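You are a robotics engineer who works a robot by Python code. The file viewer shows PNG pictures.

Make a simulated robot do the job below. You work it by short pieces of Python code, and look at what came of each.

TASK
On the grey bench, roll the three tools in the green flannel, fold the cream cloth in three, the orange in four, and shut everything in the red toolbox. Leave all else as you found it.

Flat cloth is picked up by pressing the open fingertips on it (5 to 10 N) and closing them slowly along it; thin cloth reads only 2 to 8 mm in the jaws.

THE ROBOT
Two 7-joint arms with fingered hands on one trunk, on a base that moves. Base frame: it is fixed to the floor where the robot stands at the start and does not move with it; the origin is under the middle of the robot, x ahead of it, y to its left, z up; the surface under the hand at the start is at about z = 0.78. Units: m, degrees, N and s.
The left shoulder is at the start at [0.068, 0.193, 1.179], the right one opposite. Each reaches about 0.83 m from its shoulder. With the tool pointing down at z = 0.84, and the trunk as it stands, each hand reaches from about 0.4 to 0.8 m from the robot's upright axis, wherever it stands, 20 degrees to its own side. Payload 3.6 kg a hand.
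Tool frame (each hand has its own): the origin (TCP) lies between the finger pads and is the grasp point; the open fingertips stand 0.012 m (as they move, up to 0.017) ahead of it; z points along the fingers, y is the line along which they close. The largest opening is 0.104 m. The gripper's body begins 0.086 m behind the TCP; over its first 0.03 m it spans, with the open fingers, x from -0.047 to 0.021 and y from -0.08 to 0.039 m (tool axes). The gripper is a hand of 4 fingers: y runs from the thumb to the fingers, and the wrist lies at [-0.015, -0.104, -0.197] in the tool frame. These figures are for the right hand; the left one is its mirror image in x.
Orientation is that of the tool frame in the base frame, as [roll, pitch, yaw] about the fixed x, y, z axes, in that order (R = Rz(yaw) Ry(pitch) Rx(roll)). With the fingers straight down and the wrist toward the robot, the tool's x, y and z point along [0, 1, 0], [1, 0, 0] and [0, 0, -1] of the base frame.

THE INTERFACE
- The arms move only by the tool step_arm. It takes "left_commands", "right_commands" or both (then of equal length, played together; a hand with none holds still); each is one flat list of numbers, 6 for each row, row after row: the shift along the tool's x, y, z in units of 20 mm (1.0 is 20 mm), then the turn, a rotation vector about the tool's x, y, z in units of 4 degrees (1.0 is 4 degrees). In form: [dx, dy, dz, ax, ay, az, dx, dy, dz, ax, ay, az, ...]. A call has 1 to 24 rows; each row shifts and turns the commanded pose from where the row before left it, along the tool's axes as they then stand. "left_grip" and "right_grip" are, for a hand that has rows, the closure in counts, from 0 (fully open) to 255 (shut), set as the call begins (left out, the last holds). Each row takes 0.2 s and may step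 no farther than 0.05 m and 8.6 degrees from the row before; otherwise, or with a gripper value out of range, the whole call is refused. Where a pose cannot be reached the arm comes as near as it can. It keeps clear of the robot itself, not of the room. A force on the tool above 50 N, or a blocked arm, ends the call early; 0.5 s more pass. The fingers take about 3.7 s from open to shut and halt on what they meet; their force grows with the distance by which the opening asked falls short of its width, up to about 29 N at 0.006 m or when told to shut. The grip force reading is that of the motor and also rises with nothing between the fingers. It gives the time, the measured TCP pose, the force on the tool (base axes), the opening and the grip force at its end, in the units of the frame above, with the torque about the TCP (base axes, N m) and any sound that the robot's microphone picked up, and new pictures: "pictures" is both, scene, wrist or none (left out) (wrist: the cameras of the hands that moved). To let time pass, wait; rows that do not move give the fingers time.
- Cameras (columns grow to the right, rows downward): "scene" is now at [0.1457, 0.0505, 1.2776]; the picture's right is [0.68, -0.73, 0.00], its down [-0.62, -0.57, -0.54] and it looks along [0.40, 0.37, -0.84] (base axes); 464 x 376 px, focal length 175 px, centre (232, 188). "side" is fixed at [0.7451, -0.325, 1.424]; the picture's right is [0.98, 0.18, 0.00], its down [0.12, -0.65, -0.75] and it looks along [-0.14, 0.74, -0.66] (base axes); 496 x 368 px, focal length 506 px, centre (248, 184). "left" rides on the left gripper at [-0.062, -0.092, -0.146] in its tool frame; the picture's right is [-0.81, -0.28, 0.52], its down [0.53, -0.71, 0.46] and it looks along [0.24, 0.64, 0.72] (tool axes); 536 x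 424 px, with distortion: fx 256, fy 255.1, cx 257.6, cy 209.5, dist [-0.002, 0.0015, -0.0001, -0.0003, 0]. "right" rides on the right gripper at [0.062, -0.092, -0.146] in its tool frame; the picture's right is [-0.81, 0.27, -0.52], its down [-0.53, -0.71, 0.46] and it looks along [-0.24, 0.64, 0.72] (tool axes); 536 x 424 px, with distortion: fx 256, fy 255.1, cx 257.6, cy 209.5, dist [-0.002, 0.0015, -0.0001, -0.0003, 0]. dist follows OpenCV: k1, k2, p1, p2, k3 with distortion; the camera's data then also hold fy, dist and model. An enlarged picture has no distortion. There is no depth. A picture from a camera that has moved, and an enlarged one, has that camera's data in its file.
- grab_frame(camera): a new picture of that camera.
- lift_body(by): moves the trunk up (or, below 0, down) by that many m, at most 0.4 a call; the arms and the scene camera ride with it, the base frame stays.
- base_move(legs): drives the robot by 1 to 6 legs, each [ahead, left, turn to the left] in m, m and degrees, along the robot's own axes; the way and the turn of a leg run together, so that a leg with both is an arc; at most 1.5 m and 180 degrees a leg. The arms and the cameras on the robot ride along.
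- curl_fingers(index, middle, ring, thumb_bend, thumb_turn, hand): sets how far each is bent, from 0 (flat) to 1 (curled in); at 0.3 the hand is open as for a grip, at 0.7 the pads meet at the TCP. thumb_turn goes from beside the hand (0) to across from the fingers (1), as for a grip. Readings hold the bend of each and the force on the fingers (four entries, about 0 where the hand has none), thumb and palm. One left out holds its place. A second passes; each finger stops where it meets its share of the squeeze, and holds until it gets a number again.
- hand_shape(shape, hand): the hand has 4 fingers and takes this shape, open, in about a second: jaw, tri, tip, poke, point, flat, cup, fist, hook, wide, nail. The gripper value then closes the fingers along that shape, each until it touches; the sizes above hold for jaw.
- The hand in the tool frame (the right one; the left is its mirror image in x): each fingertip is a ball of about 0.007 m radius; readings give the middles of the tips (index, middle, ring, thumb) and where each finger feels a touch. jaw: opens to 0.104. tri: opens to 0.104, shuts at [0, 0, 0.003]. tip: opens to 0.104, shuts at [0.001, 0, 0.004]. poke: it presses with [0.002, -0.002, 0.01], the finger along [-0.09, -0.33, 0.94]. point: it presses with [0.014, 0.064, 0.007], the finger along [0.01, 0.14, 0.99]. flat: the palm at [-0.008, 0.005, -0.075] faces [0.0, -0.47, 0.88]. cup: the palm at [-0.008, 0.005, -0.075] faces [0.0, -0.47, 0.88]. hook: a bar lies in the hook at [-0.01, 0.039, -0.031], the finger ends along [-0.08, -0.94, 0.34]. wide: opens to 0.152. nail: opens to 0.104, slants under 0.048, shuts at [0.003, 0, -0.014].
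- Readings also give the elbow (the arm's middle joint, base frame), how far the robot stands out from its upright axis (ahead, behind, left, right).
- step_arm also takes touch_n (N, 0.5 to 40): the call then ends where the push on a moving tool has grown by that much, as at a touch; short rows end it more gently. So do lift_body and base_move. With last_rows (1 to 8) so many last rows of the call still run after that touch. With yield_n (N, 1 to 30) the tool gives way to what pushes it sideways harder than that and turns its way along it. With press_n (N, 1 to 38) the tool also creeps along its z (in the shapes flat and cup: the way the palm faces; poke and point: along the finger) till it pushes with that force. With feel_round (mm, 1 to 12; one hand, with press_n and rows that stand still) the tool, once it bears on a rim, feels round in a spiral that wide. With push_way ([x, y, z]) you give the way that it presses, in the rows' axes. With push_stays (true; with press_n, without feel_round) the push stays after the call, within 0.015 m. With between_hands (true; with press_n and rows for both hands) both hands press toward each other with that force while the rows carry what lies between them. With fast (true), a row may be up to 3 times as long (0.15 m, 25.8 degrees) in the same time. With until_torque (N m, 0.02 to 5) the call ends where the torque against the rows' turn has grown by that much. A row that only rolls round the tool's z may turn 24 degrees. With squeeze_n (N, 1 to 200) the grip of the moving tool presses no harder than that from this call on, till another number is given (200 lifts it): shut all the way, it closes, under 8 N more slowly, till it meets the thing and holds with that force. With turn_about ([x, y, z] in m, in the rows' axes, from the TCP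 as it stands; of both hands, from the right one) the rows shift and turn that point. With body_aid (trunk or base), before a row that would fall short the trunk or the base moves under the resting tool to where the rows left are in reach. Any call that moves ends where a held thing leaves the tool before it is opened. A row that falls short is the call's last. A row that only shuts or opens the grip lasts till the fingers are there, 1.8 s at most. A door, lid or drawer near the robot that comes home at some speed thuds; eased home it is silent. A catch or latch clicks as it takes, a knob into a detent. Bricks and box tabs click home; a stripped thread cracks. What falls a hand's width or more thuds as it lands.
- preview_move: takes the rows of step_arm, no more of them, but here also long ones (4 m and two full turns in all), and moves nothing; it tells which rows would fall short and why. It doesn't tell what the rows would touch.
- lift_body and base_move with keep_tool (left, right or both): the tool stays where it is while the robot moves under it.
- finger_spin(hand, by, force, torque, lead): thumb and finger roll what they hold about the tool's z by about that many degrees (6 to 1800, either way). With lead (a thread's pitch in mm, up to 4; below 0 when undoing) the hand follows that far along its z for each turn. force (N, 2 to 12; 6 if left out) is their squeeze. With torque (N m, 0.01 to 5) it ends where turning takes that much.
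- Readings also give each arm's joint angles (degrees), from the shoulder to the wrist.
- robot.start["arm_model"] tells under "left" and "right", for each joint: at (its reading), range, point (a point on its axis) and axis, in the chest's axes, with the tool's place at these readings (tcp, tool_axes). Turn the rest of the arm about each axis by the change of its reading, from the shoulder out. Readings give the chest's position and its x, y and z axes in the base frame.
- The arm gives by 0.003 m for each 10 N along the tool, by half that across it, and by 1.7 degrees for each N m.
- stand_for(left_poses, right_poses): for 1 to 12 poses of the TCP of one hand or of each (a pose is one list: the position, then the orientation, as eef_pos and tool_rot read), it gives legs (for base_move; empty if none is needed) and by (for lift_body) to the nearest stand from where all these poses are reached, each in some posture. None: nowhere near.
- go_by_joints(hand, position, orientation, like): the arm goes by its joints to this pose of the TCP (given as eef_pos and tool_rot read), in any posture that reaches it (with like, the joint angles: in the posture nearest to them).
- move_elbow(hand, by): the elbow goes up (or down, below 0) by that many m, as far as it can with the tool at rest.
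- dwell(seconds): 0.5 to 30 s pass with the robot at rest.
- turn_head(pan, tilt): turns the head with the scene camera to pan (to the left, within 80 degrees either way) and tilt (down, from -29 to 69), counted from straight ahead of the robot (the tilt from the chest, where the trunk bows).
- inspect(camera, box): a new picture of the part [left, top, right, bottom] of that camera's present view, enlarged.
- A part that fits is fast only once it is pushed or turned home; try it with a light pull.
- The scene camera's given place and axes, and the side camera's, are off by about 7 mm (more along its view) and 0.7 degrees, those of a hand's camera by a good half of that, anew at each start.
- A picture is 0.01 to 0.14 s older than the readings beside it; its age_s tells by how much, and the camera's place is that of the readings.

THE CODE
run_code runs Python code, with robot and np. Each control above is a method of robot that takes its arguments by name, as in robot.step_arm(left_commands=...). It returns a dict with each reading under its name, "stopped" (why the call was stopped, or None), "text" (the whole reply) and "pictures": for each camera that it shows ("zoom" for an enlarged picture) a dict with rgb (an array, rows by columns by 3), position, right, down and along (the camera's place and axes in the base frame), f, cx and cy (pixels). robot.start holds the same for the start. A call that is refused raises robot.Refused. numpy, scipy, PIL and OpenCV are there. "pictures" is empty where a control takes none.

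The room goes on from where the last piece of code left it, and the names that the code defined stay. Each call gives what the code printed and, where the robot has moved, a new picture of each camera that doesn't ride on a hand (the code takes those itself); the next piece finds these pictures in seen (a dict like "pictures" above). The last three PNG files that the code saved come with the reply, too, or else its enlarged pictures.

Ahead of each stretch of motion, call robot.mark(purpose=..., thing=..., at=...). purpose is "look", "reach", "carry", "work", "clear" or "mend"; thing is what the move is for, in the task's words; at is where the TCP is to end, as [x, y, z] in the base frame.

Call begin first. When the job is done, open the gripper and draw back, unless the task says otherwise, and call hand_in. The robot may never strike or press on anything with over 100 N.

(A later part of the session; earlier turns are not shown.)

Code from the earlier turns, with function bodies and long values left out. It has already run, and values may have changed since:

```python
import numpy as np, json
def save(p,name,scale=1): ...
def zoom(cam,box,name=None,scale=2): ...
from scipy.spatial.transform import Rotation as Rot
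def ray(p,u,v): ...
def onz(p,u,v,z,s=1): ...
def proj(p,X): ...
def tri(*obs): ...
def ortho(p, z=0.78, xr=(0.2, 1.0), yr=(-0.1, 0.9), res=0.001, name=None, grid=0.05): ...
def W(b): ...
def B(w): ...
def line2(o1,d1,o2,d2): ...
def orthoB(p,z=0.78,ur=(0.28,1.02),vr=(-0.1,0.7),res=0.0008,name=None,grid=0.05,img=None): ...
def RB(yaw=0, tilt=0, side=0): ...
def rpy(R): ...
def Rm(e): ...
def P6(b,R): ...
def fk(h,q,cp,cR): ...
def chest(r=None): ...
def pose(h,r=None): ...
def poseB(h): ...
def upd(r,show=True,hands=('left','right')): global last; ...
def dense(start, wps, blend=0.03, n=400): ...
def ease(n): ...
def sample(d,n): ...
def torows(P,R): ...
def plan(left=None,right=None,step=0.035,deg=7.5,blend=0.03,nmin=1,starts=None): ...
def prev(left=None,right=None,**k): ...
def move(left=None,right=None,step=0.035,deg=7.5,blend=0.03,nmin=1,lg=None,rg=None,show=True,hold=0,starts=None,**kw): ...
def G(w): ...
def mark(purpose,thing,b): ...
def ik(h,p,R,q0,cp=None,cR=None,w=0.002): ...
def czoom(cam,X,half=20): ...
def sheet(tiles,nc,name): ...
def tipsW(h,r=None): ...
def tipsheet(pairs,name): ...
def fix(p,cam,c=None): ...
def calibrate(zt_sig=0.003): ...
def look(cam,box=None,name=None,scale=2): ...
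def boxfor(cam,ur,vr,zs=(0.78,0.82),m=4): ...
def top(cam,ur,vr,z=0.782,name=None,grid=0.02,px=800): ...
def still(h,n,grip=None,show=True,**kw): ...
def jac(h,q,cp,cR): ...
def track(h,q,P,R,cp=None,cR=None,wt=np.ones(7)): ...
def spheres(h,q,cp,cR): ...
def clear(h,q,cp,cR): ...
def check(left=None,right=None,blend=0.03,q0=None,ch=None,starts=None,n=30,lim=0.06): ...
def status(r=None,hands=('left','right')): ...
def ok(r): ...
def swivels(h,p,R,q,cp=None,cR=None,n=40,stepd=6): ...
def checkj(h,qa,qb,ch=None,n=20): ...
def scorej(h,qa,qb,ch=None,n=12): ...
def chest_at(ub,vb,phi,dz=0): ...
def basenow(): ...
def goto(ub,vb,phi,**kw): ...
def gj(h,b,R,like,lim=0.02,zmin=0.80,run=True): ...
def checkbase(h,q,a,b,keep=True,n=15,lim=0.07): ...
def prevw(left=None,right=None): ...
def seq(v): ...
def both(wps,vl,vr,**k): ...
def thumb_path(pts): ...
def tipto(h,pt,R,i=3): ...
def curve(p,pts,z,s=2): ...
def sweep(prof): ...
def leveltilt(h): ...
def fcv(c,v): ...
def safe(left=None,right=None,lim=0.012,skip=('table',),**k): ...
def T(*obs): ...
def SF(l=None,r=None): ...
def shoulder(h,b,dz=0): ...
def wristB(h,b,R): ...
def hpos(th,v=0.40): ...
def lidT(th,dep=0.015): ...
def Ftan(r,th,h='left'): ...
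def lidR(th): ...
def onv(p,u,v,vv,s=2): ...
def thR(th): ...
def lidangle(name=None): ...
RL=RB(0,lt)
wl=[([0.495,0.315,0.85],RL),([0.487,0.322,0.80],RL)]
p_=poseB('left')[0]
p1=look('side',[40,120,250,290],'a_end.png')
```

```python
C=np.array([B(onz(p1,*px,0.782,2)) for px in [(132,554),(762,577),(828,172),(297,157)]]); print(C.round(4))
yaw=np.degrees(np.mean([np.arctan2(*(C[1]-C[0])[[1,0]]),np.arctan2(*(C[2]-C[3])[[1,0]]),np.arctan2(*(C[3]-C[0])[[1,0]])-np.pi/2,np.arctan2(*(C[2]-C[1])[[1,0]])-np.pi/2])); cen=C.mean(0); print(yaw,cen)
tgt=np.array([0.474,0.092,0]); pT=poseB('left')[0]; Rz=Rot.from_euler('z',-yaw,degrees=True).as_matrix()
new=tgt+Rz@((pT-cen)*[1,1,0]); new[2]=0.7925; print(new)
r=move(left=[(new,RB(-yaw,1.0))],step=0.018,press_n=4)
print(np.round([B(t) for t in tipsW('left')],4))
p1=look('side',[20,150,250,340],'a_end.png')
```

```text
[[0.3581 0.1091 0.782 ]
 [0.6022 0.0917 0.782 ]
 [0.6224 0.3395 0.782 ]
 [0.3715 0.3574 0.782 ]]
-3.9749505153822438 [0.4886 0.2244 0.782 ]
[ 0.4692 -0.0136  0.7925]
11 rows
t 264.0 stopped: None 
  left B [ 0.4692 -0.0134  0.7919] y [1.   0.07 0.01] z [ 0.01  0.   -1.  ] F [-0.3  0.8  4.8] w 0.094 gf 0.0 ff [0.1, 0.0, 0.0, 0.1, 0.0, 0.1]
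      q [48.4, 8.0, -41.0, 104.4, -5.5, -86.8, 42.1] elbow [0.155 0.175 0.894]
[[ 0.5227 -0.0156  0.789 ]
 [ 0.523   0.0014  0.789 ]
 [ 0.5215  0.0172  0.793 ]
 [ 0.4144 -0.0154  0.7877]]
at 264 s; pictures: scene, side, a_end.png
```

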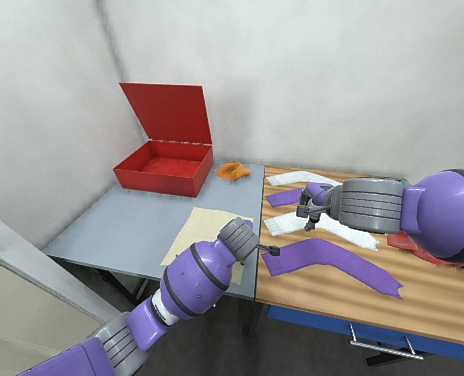

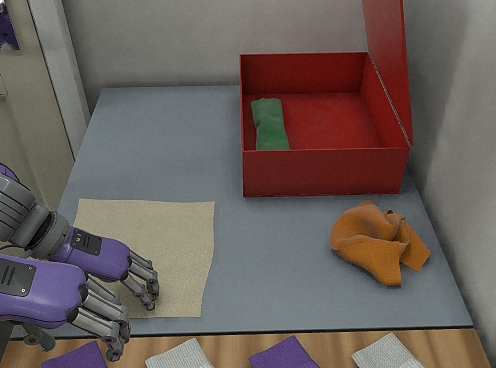

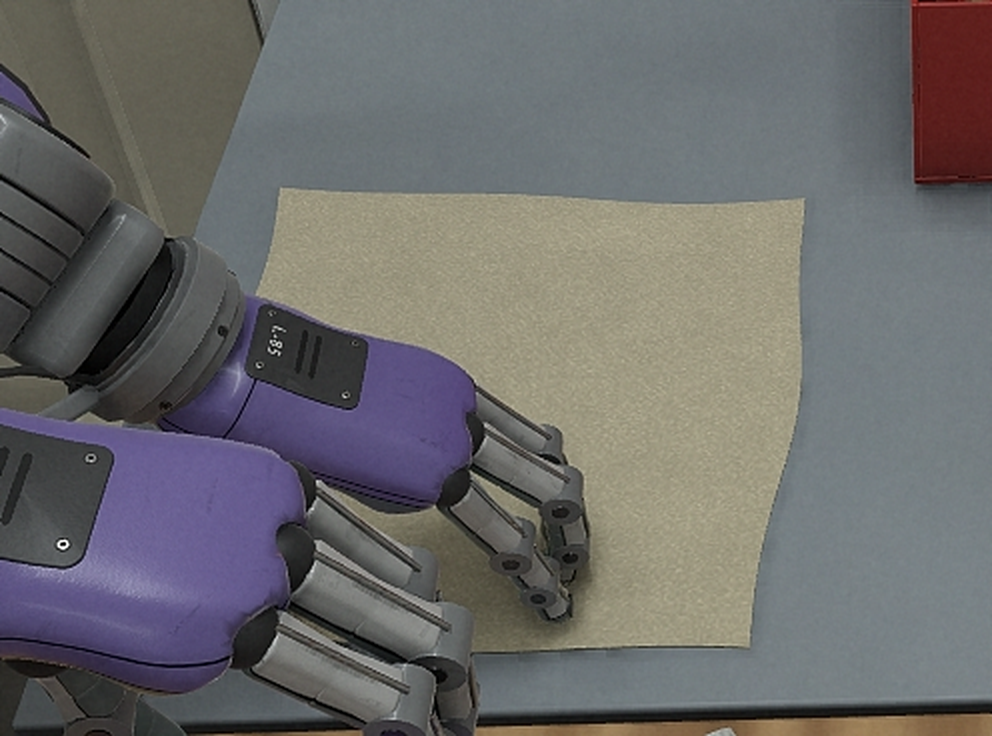

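```python
C=np.array([B(onz(p1,*px,0.782,2)) for px in [(750,648),(805,198),(280,187)]]); print(C.round(4))
wl=[([0.469,-0.01,0.825],RB(4,0)),([0.445,0.12,0.84],RB(0,0)),([0.432,0.185,0.82],RB(0,0))]
wr=[([0.48,-0.165,0.92],RB(0,6)),([0.46,-0.12,0.88],RB(0,3)),([0.432,0.0,0.82],RB(0,0))]
Q=check(left=wl,right=wr,lim=0.08)
check(left=[([0.43,0.185,0.793],RB()),([0.48,0.185,0.85],RB()),([0.57,0.185,0.80],RB(0,-8))],right=[([0.43,0.0,0.793],RB()),([0.48,0.0,0.85],RB()),([0.57,0.0,0.80],RB(0,-8))],q0=Q,lim=0.08)
pv=prev(left=wl,right=wr)
```

```text
[[ 0.5989 -0.0317  0.782 ]
 [ 0.6122  0.2176  0.782 ]
 [ 0.3603  0.2315  0.782 ]]
left end q [ 36.  35. -16. 121.  22. -81.  27.] elbow [0.08  0.317 0.923] margins [102.  31. 106.  23. 142.  22. 130.] {'table': (0.064, 'knuck', 0)}
right end q [ 104.   18. -106.  109. -146.   84.  -74.] elbow [ 0.345 -0.293  1.097] margins [50. 41. 41. 17. 18. 31. 80.] {}
left end q [ 64.  22. -25.  79.  25. -77.  15.] elbow [0.216 0.259 0.958] margins [100.  45. 122.  23. 139.  31. 145.] {'table': (0.069, 'knuck', 30), 'bF': (0.047, 'knuck', 30), 'bR': (0.047, 'knuck', 30)}
right end q [ 104.   10. -101.   68. -127.   63. -104.] elbow [ 0.349 -0.25   1.099] margins [63. 33. 39. 35. 16. 31. 68.] {'table': (0.069, 'knuck', 30)}
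10 rows: every row is in reach
left fingertips at the last pose, as now bent (base frame): [[0.44, 0.272, 0.814], [0.436, 0.289, 0.814], [0.433, 0.304, 0.818], [0.332, 0.257, 0.814]]
right fingertips at the last pose, as now bent (base frame): [[0.459, 0.099, 0.816], [0.462, 0.083, 0.817], [0.465, 0.067, 0.82], [0.386, 0.079, 0.817]]
at 264 s; pictures: scene, side
```

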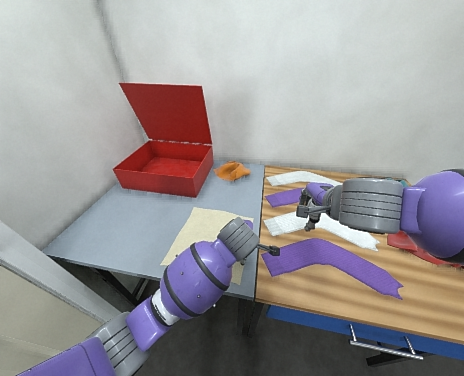

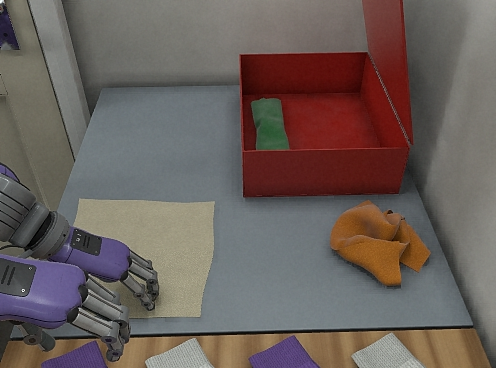

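```python
mark('reach','cream cloth',[0.443,0.192,0.795])
r=move(left=[([0.469,-0.0134,0.812],RB(4,0))],step=0.02)
wl=[([0.46,0.03,0.83],RB(2,0)),([0.447,0.14,0.835],RB(-2,0)),([0.444,0.192,0.815],RB(-3,0))]
wr=[([0.48,-0.16,0.92],RB(0,6)),([0.46,-0.11,0.87],RB(-2,3)),([0.440,0.008,0.815],RB(-3,0))]
r=safe(left=wl,right=wr,step=0.03,lg=G(0.035),rg=G(0.035),squeeze_n=200)
print(leveltilt('left'),leveltilt('right'))
top('left',(0.32,0.64),(-0.07,0.26),0.782,'a_top.png')
top('right',(0.32,0.64),(-0.07,0.26),0.782,'a_top2.png')
top('side',(0.32,0.64),(-0.07,0.26),0.782,'a_top3.png')
```

```text
2 rows
t 264.9 stopped: None 
  left B [ 0.4692 -0.0134  0.8104] y [1.   0.07 0.  ] z [ 0.  0. -1.] F [-0.6 -0.1  0.4] w 0.092 gf 0.0 ff [0.0, 0.1, 0.0, 0.0, 0.0, 0.0]
      q [51.9, 9.5, -43.0, 106.2, -2.2, -91.0, 44.6] elbow [0.171 0.184 0.903]
11 rows
t 267.6 stopped: None 
  left B [0.4437 0.192  0.8145] y [ 1.   -0.05  0.  ] z [ 0. -0. -1.] F [-0.7 -0.4  0.1] w 0.0355 gf 0.1 ff [0.1, 0.0, 0.0, 0.1, 0.0, 0.0]
      q [39.5, 41.6, -22.3, 117.2, 27.6, -73.9, 29.2] elbow [0.09  0.346 0.948]
  right B [0.4396 0.0079 0.8148] y [ 1.   -0.06  0.  ] z [-0. -0. -1.] F [-0.2 -0.1  0.1] w 0.0343 gf 0.1 ff [0.0, 0.1, 0.0, 0.0, 0.0, 0.0]
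      q [102.2, 15.2, -104.9, 105.4, -146.0, 85.6, -73.1] elbow [ 0.345 -0.279  1.09 ]
0.8021409131831526 0.8086097915152743
at 268 s; pictures: scene, side, a_top.png, a_top2.png, a_top3.png
```

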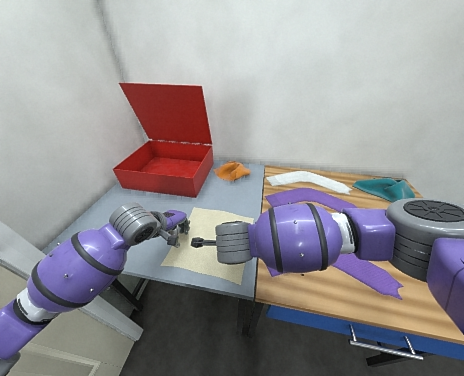

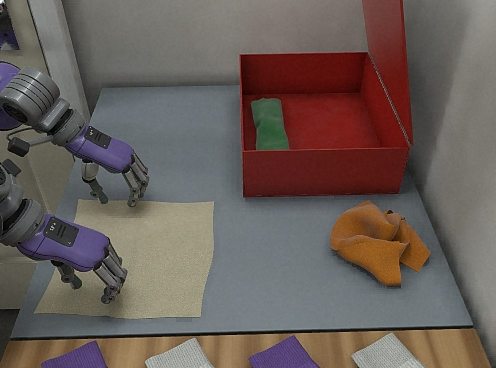

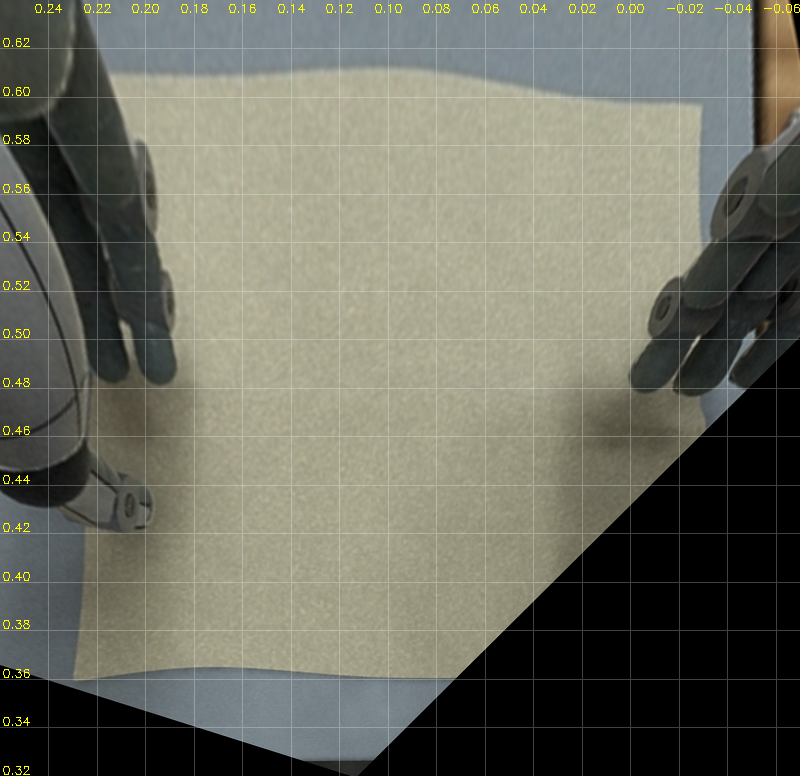

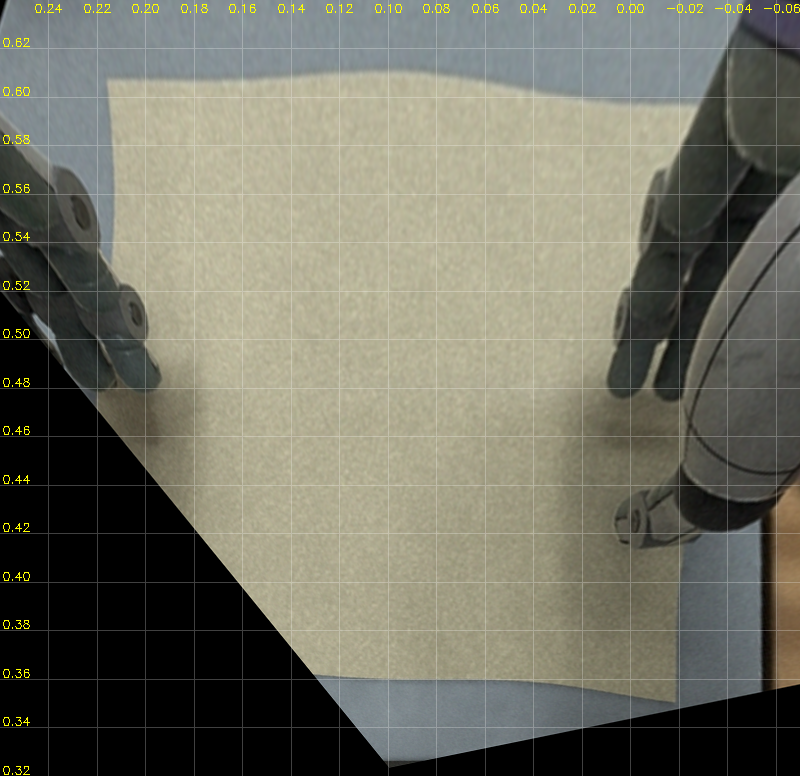

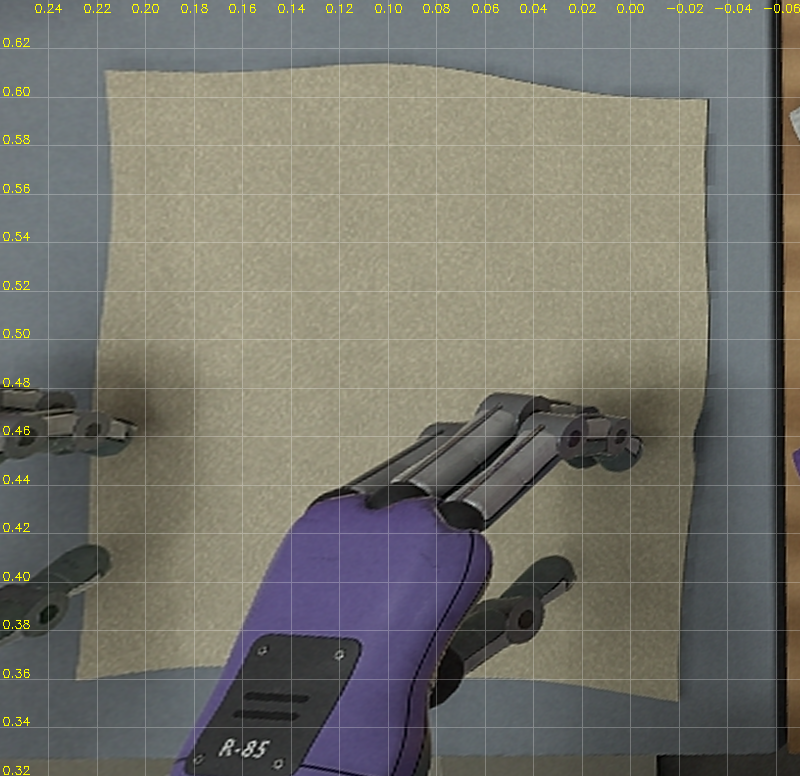

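```python
RLc=RB(-3,leveltilt('left')); RRc=RB(-3,leveltilt('right'))
r=safe(left=[([0.445,0.191,0.7948],RLc)],right=[([0.436,0.007,0.7948],RRc)],step=0.01)
r=still('both',4,press_n=8)
t0={h:np.array([B(t) for t in tipsW(h)]) for h in('left','right')}; print(t0)
p1=look('side',[20,160,240,330],'a_end.png')
```

```text
4 rows
t 268.8 stopped: None 
  left B [0.4452 0.1915 0.7949] y [ 1.   -0.05  0.01] z [ 0.01 -0.   -1.  ] F [-0.6  0.1  0.5] w 0.0355 gf 0.0 ff [0.1, 0.0, 0.1, 0.0, 0.0, 0.1]
      q [37.9, 40.7, -23.0, 114.9, 25.4, -70.3, 28.8] elbow [0.085 0.341 0.943]
  right B [0.4367 0.0075 0.7952] y [ 1.   -0.05  0.01] z [ 0.01  0.   -1.  ] F [-0.1 -0.1  0.2] w 0.0343 gf 0.2 ff [0.0, 0.0, 0.0, 0.0, 0.0, 0.1]
      q [100.3, 14.9, -106.9, 104.4, -149.3, 84.1, -71.9] elbow [ 0.341 -0.279  1.079]
t 270.0 stopped: None 
  left B [0.4458 0.1912 0.7927] y [ 1.   -0.05  0.01] z [ 0.01 -0.   -1.  ] F [-1.   0.   9.3] w 0.0347 gf 0.1 ff [0.0, 0.0, 0.0, 0.1, 1.5, 0.1]
      q [38.0, 40.4, -23.2, 114.3, 25.3, -70.0, 28.6] elbow [0.085 0.34  0.942]
  right B [0.4363 0.0077 0.7922] y [ 1.   -0.05  0.01] z [ 0.01  0.   -1.  ] F [-0.7 -0.1  9.7] w 0.0347 gf 0.1 ff [0.1, 0.0, 0.0, 0.1, 0.1, 0.1]
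      q [100.0, 14.8, -107.0, 103.9, -149.5, 83.6, -71.9] elbow [ 0.341 -0.279  1.077]
{'left': array([[0.4693, 0.1837, 0.7891],
       [0.4712, 0.2016, 0.7892],
       [0.4727, 0.217 , 0.7934],
       [0.4204, 0.1923, 0.7893]]), 'right': array([[ 0.4598,  0.0122,  0.7887],
       [ 0.4599, -0.0048,  0.7886],
       [ 0.459 , -0.0208,  0.7912],
       [ 0.4108,  0.0081,  0.7897]])}
at 270 s; pictures: scene, side, a_end.png
```

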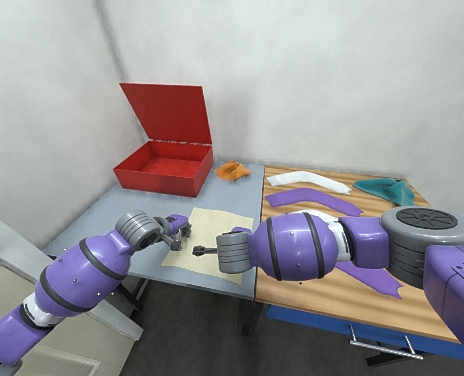

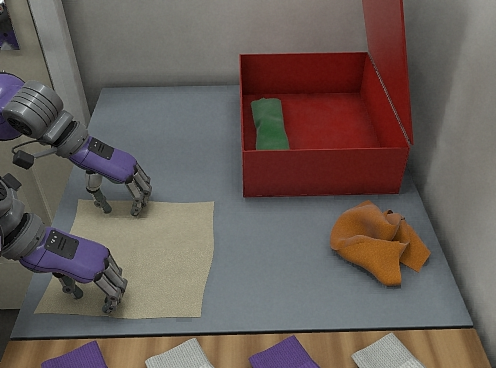

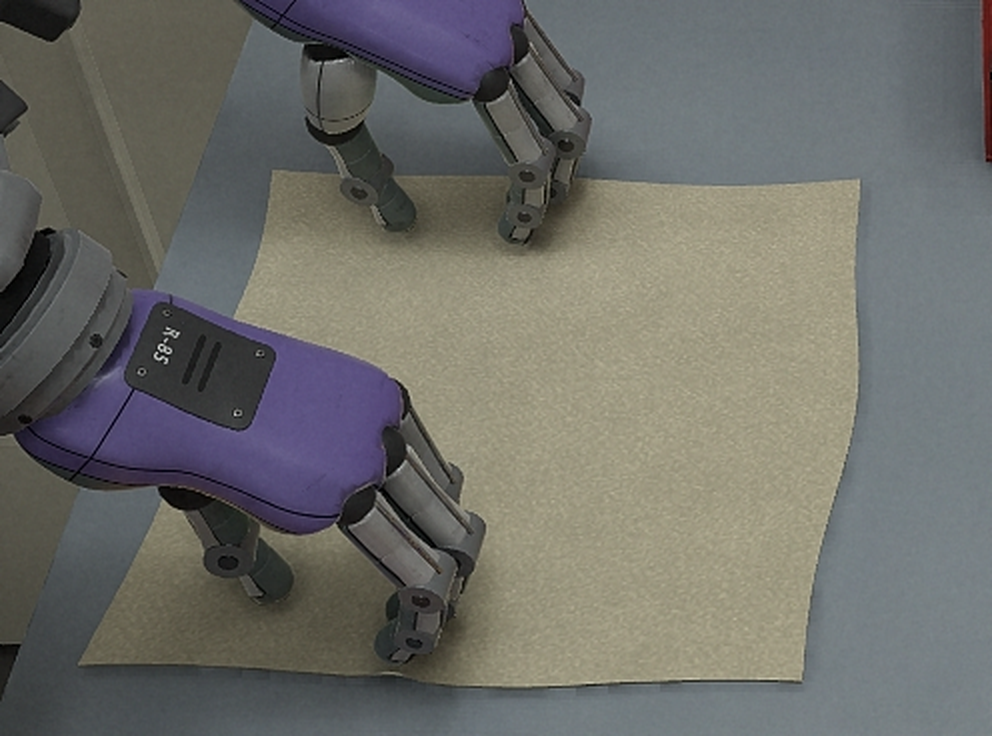

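```python
r=still('both',8,grip=255,press_n=9,squeeze_n=15)
print({h:np.array([B(t) for t in tipsW(h)]).round(4) for h in('left','right')})
p1=look('side',[20,160,240,330],'a_end.png')
pl=look('left',[180,130,536,424],'a_left.png')
pr=look('right',[0,130,356,424],'a_right.png')
```

```text
t 273.4 stopped: None 
  left B [0.4459 0.1902 0.7928] y [ 1.   -0.05  0.02] z [ 0.02 -0.01 -1.  ] F [-1.3 -1.5  9.2] w 0.0 gf 15.3 ff [0.0, 0.1, 0.0, 0.0, 4.5, 0.0]
      q [37.8, 40.4, -23.2, 114.4, 25.1, -69.6, 28.7] elbow [0.084 0.34  0.941]
  right B [0.4361 0.0097 0.7922] y [ 1.   -0.05  0.02] z [ 0.02  0.01 -1.  ] F [0.1 4.6 8.3] w 0.0 gf 14.7 ff [0.0, 0.0, 0.1, 0.0, 0.1, 0.0]
      q [99.9, 14.6, -107.1, 103.8, -149.8, 83.6, -71.7] elbow [ 0.341 -0.277  1.077]
{'left': array([[0.4495, 0.1887, 0.7889],
       [0.4493, 0.2007, 0.7893],
       [0.4479, 0.2174, 0.7914],
       [0.4367, 0.1917, 0.7889]]), 'right': array([[ 0.4394,  0.0139,  0.7882],
       [ 0.4375, -0.0022,  0.788 ],
       [ 0.4349, -0.0174,  0.7907],
       [ 0.4266,  0.0083,  0.7893]])}
at 273 s; pictures: scene, side, a_end.png, a_left.png, a_right.png
```

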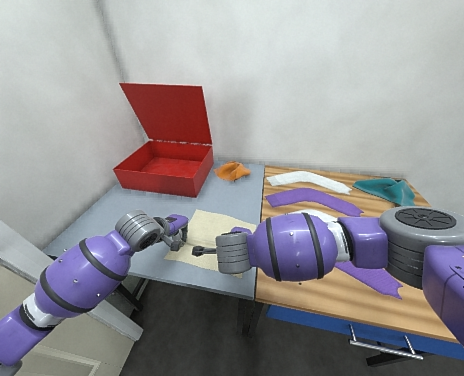

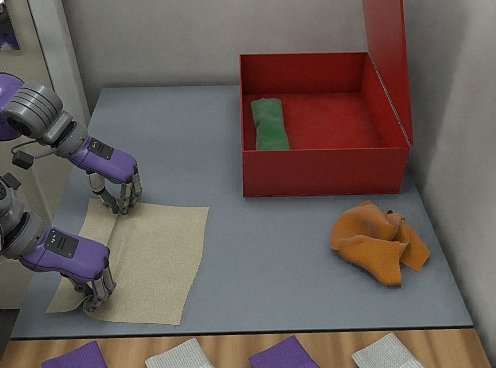

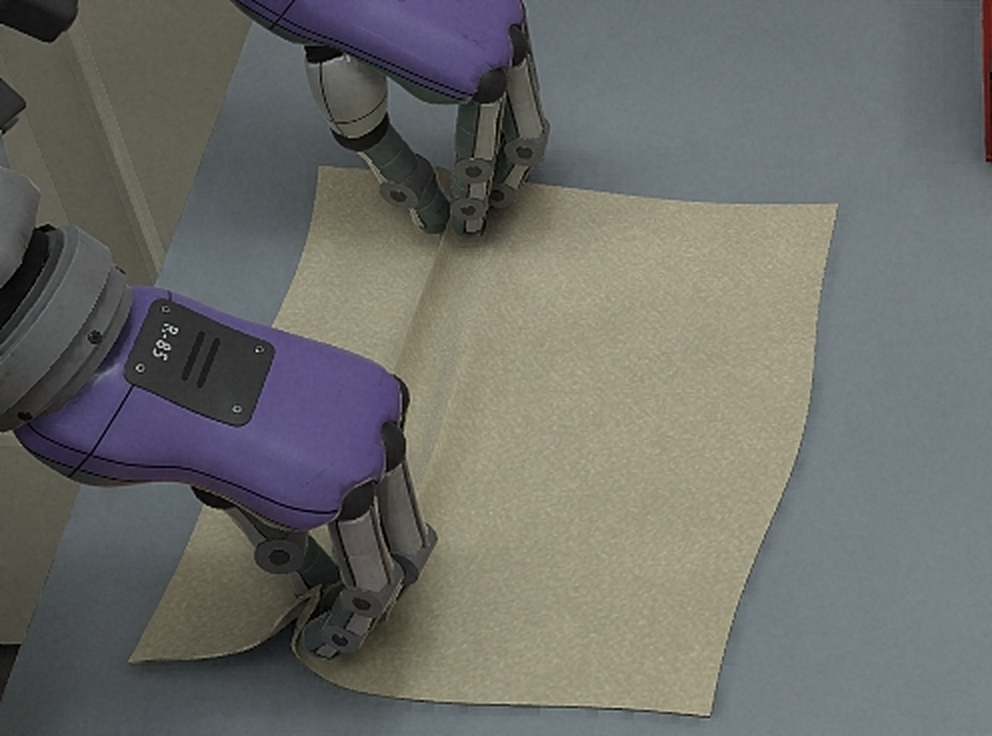

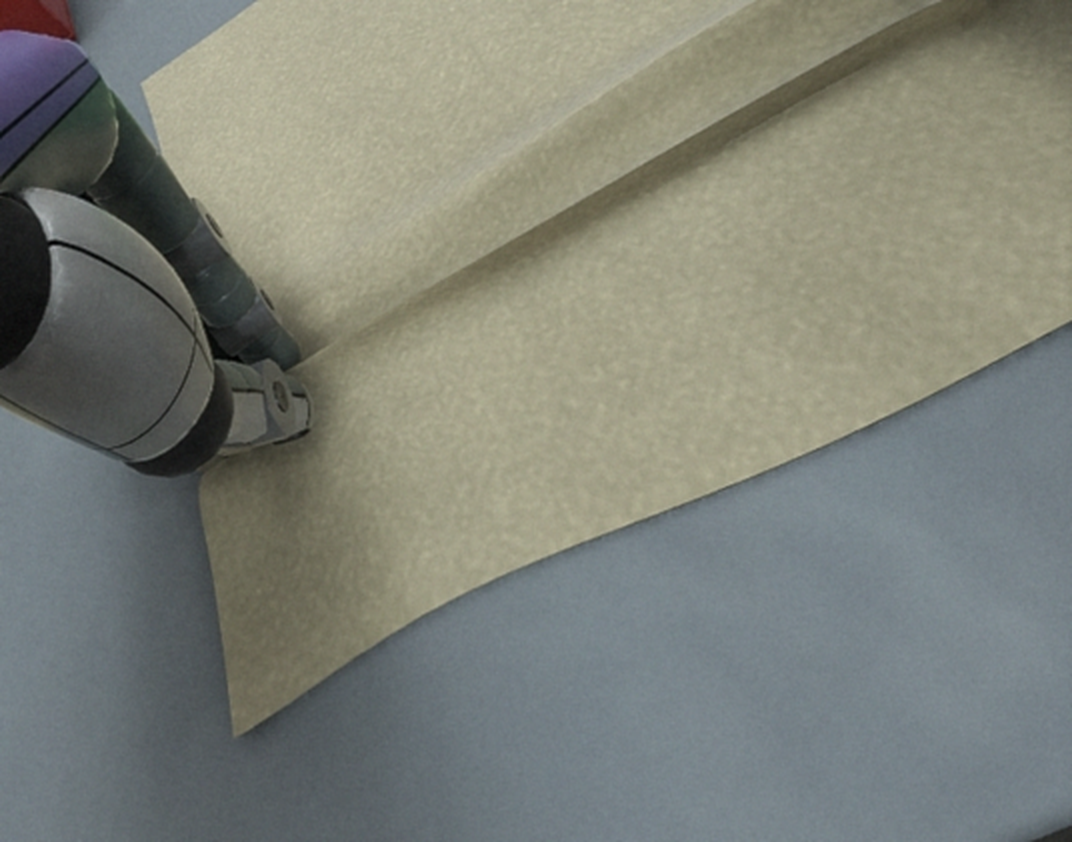

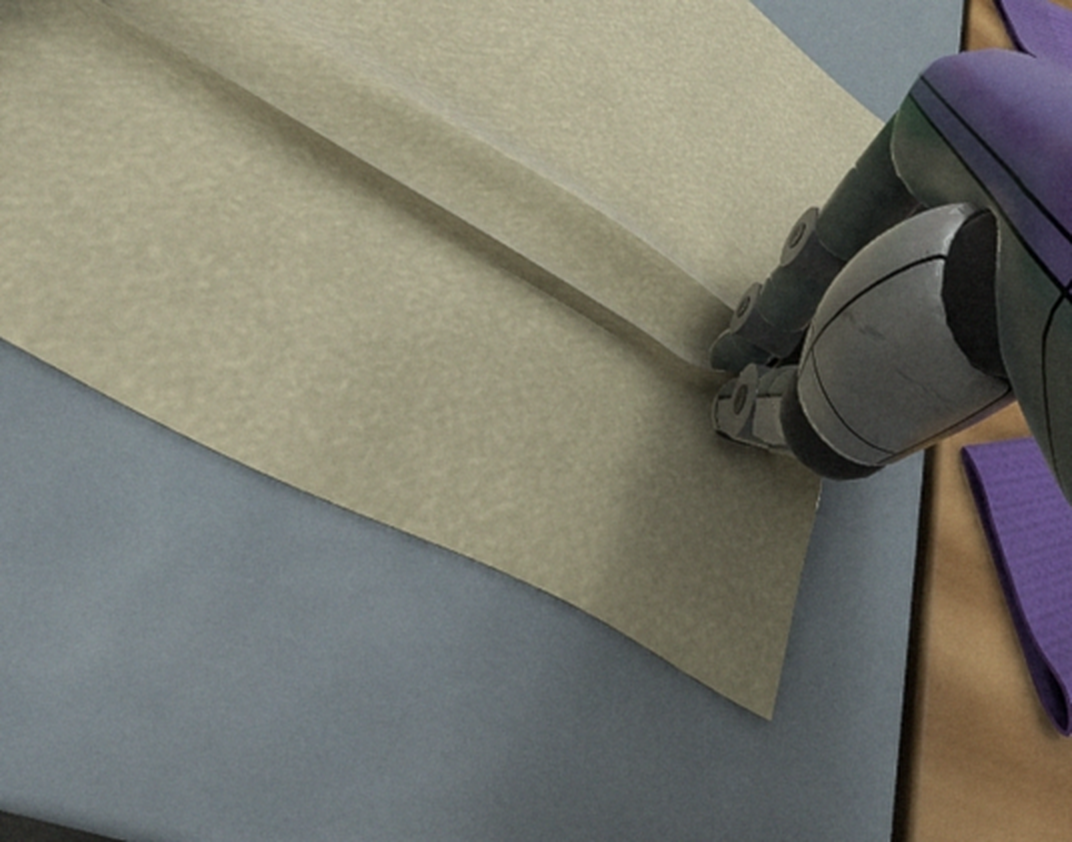

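```python
C=np.array([B(onz(p1,*px,0.782,2)) for px in [(318,167),(838,205),(710,716),(130,661)]]); print(C.round(4))
print(B(onz(pl,234,738,0.782,2)).round(4),B(onz(pl,141,83,0.782,2)).round(4),B(onz(pr,771,719,0.782,2)).round(4))
pz=look('right',[0,60,150,190],'a_right.png')
pz2=look('left',[400,60,536,190],'a_left.png')
pz3=look('scene',[160,205,205,255],'a_scene.png')
```

```text
[[ 0.3785  0.2302  0.782 ]
 [ 0.6022  0.2012  0.782 ]
 [ 0.569  -0.0447  0.782 ]
 [ 0.3683 -0.0185  0.782 ]]
[0.3798 0.2311 0.782 ] [0.6003 0.2027 0.782 ] [ 0.3681 -0.0187  0.782 ]
at 273 s; pictures: a_right.png, a_left.png, a_scene.png
```

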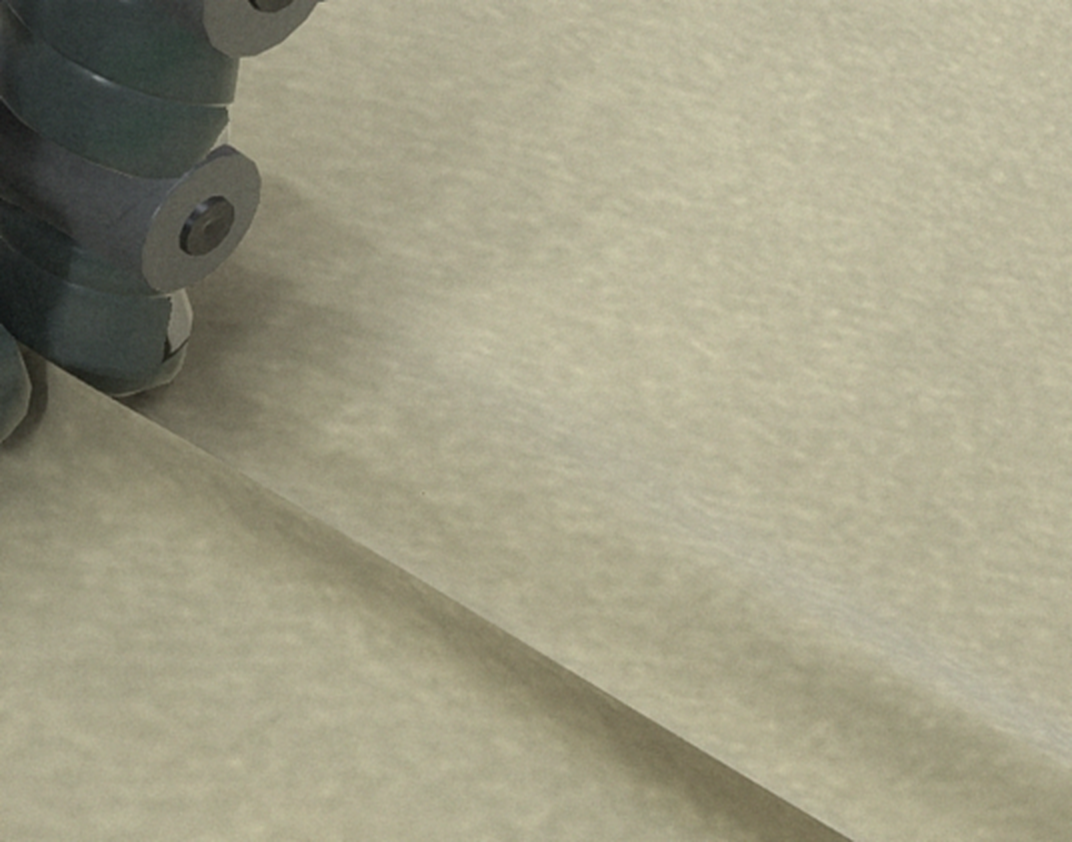

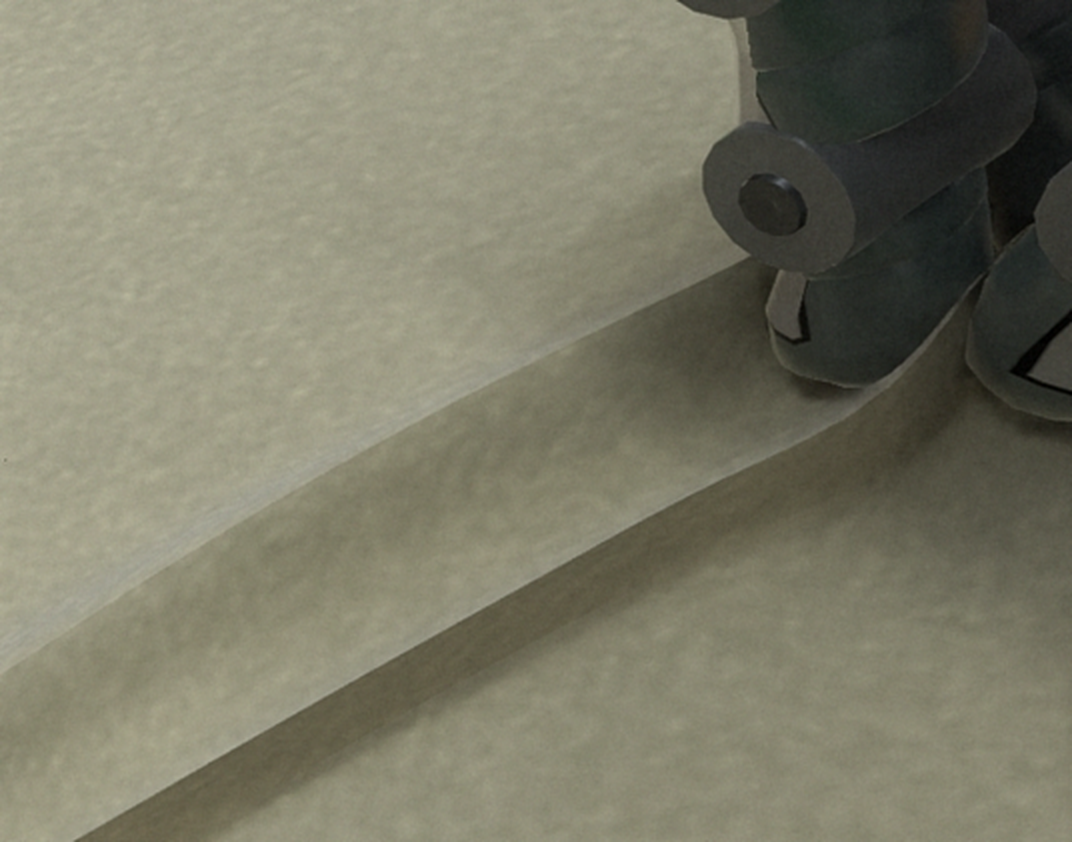

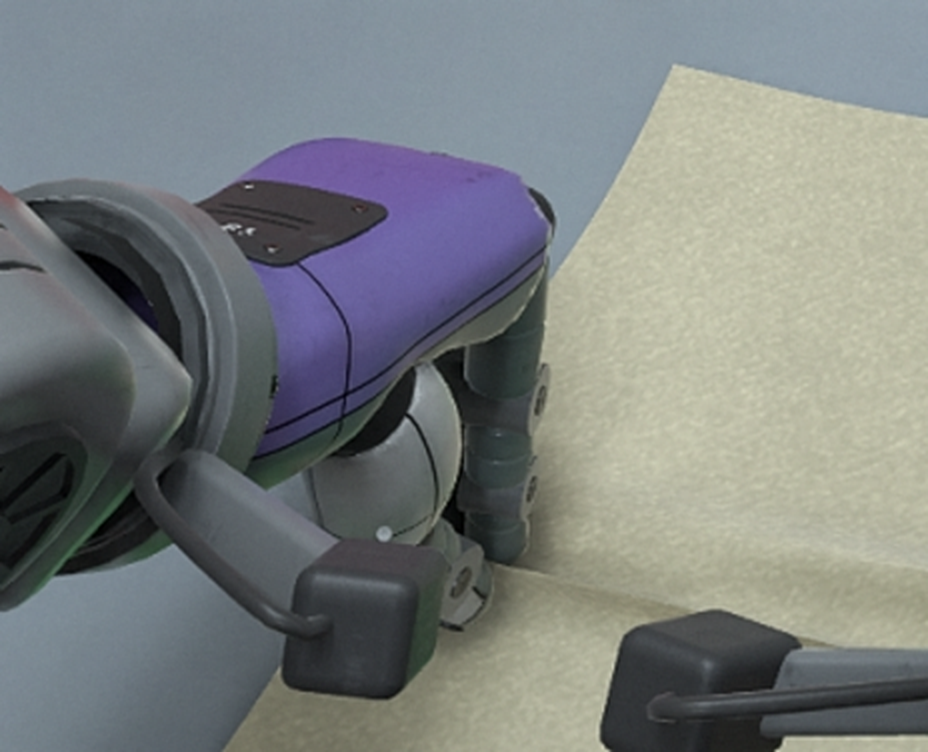

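```python
mark('work','cream cloth',[0.585,0.172,0.80])
wl=[([0.449,0.1895,0.812],RB(-4,0)),([0.472,0.187,0.84],RB(-5,0)),([0.505,0.183,0.85],RB(-6,0))]
wr=[([0.439,0.008,0.812],RB(-4,0)),([0.458,0.005,0.836],RB(-5,0)),([0.485,0.001,0.845],RB(-6,0))]
r=safe(left=wl,right=wr,step=0.01,blend=0.015)
p1=look('side',[20,160,240,330],'a_end.png')
pl=look('left',[180,130,536,424],'a_left.png')
pr=look('right',[0,130,356,424],'a_right.png')
```

```text
13 rows
t 276.5 stopped: None 
  left B [0.5045 0.1819 0.845 ] y [ 0.99 -0.11 -0.01] z [-0.01  0.   -1.  ] F [-1.1 -3.3  0.1] w 0.0 gf 14.9 ff [0.0, 0.1, 0.1, 0.1, 0.1, 0.0]
      q [53.7, 36.2, -25.8, 106.2, 32.0, -77.5, 22.0] elbow [0.154 0.324 0.957]
  right B [ 0.4853 -0.0004  0.8398] y [ 0.99 -0.11  0.  ] z [-0.   -0.01 -1.  ] F [-0.1  3.6 -0.1] w 0.0 gf 14.9 ff [0.0, 0.0, 0.0, 0.0, 0.0, 0.0]
      q [105.4, 15.7, -101.9, 99.2, -141.2, 83.4, -77.8] elbow [ 0.349 -0.281  1.108]
at 277 s; pictures: scene, side, a_end.png, a_left.png, a_right.png
```

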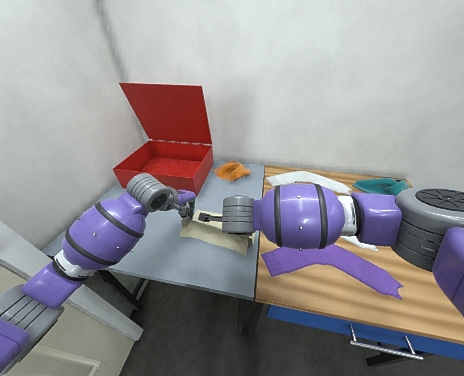

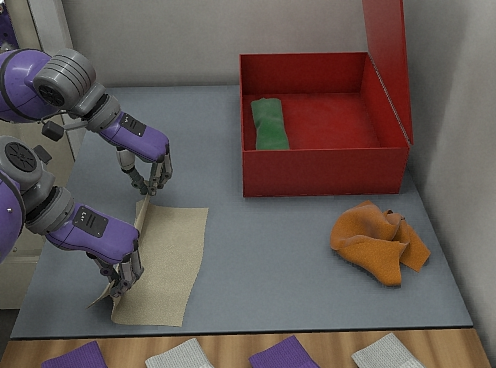

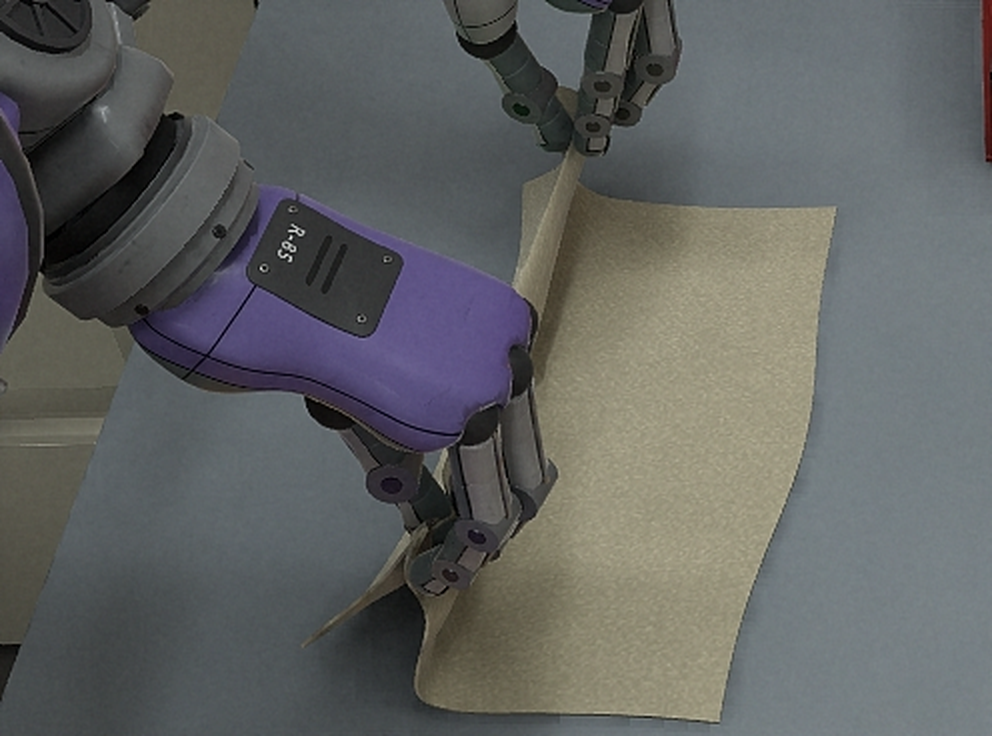

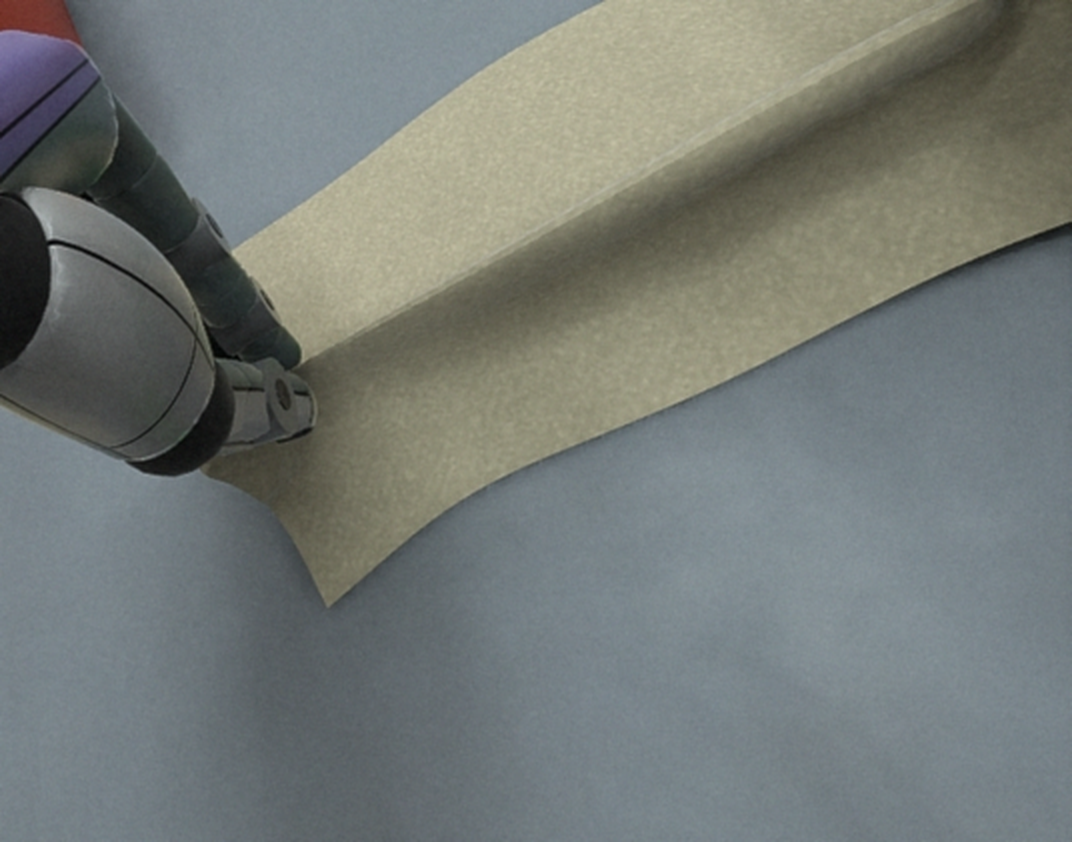

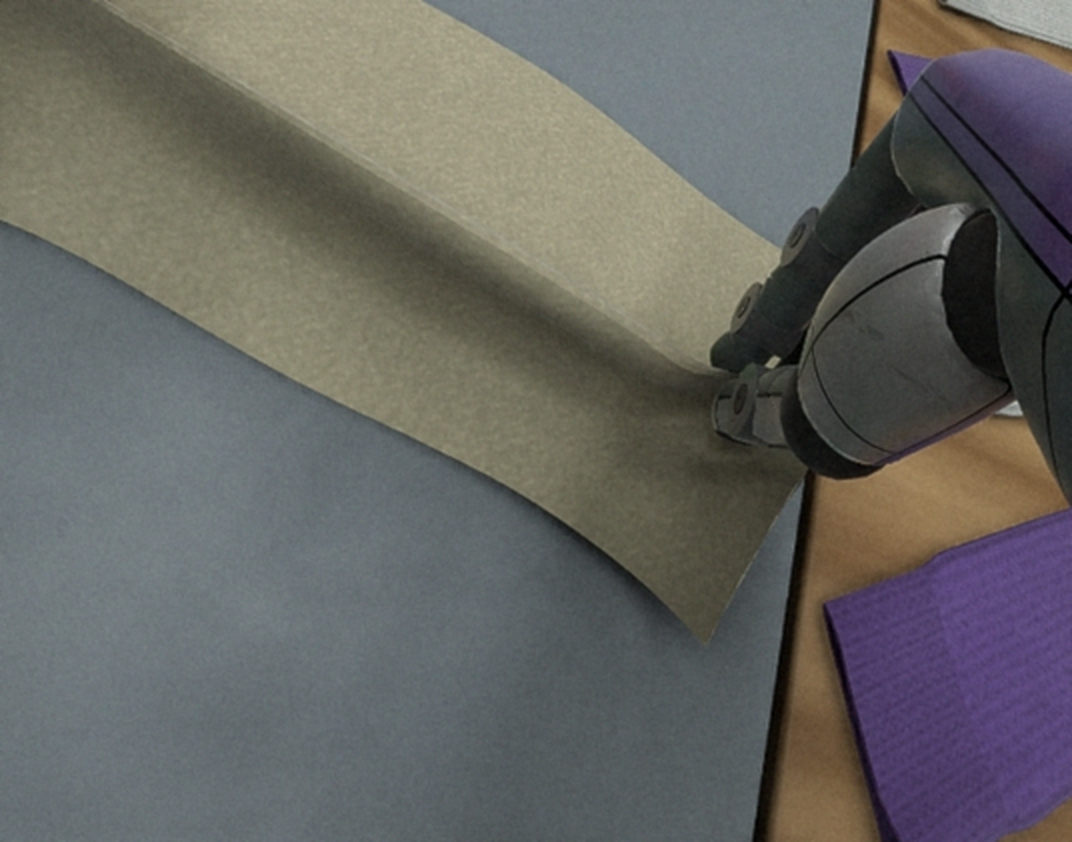

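```python
wl=[([0.55,0.175,0.834],RB(-6.5,-3)),([0.589,0.1695,0.802],RB(-7,-6))]
wr=[([0.527,-0.004,0.83],RB(-6.5,-3)),([0.561,-0.008,0.802],RB(-7,-6))]
r=safe(left=wl,right=wr,step=0.01,blend=0.02)
p1=look('side',[70,170,250,335],'a_end.png')
pl=look('left',[180,130,536,424],'a_left.png')
pr=look('right',[0,130,356,424],'a_right.png')
```

```text
13 rows
t 279.6 stopped: None 
  left B [0.5899 0.1717 0.8028] y [ 0.99 -0.12 -0.1 ] z [-0.09  0.01 -1.  ] F [-1.  -2.4  0.6] w 0.0 gf 14.4 ff [0.1, 0.1, 0.0, 0.1, 0.0, 0.1]
      q [68.5, 23.8, -31.6, 74.3, 31.8, -70.6, 11.5] elbow [0.229 0.267 0.974]
  right B [ 0.5607 -0.0083  0.8019] y [ 0.99 -0.12 -0.11] z [-0.11  0.01 -0.99] F [-0.1  2.3  0.2] w 0.0 gf 15.0 ff [0.0, 0.0, 0.0, 0.0, 0.0, 0.1]
      q [102.8, 11.2, -100.1, 73.5, -132.7, 68.8, -94.3] elbow [ 0.348 -0.257  1.094]
at 280 s; pictures: scene, side, a_end.png, a_left.png, a_right.png
```

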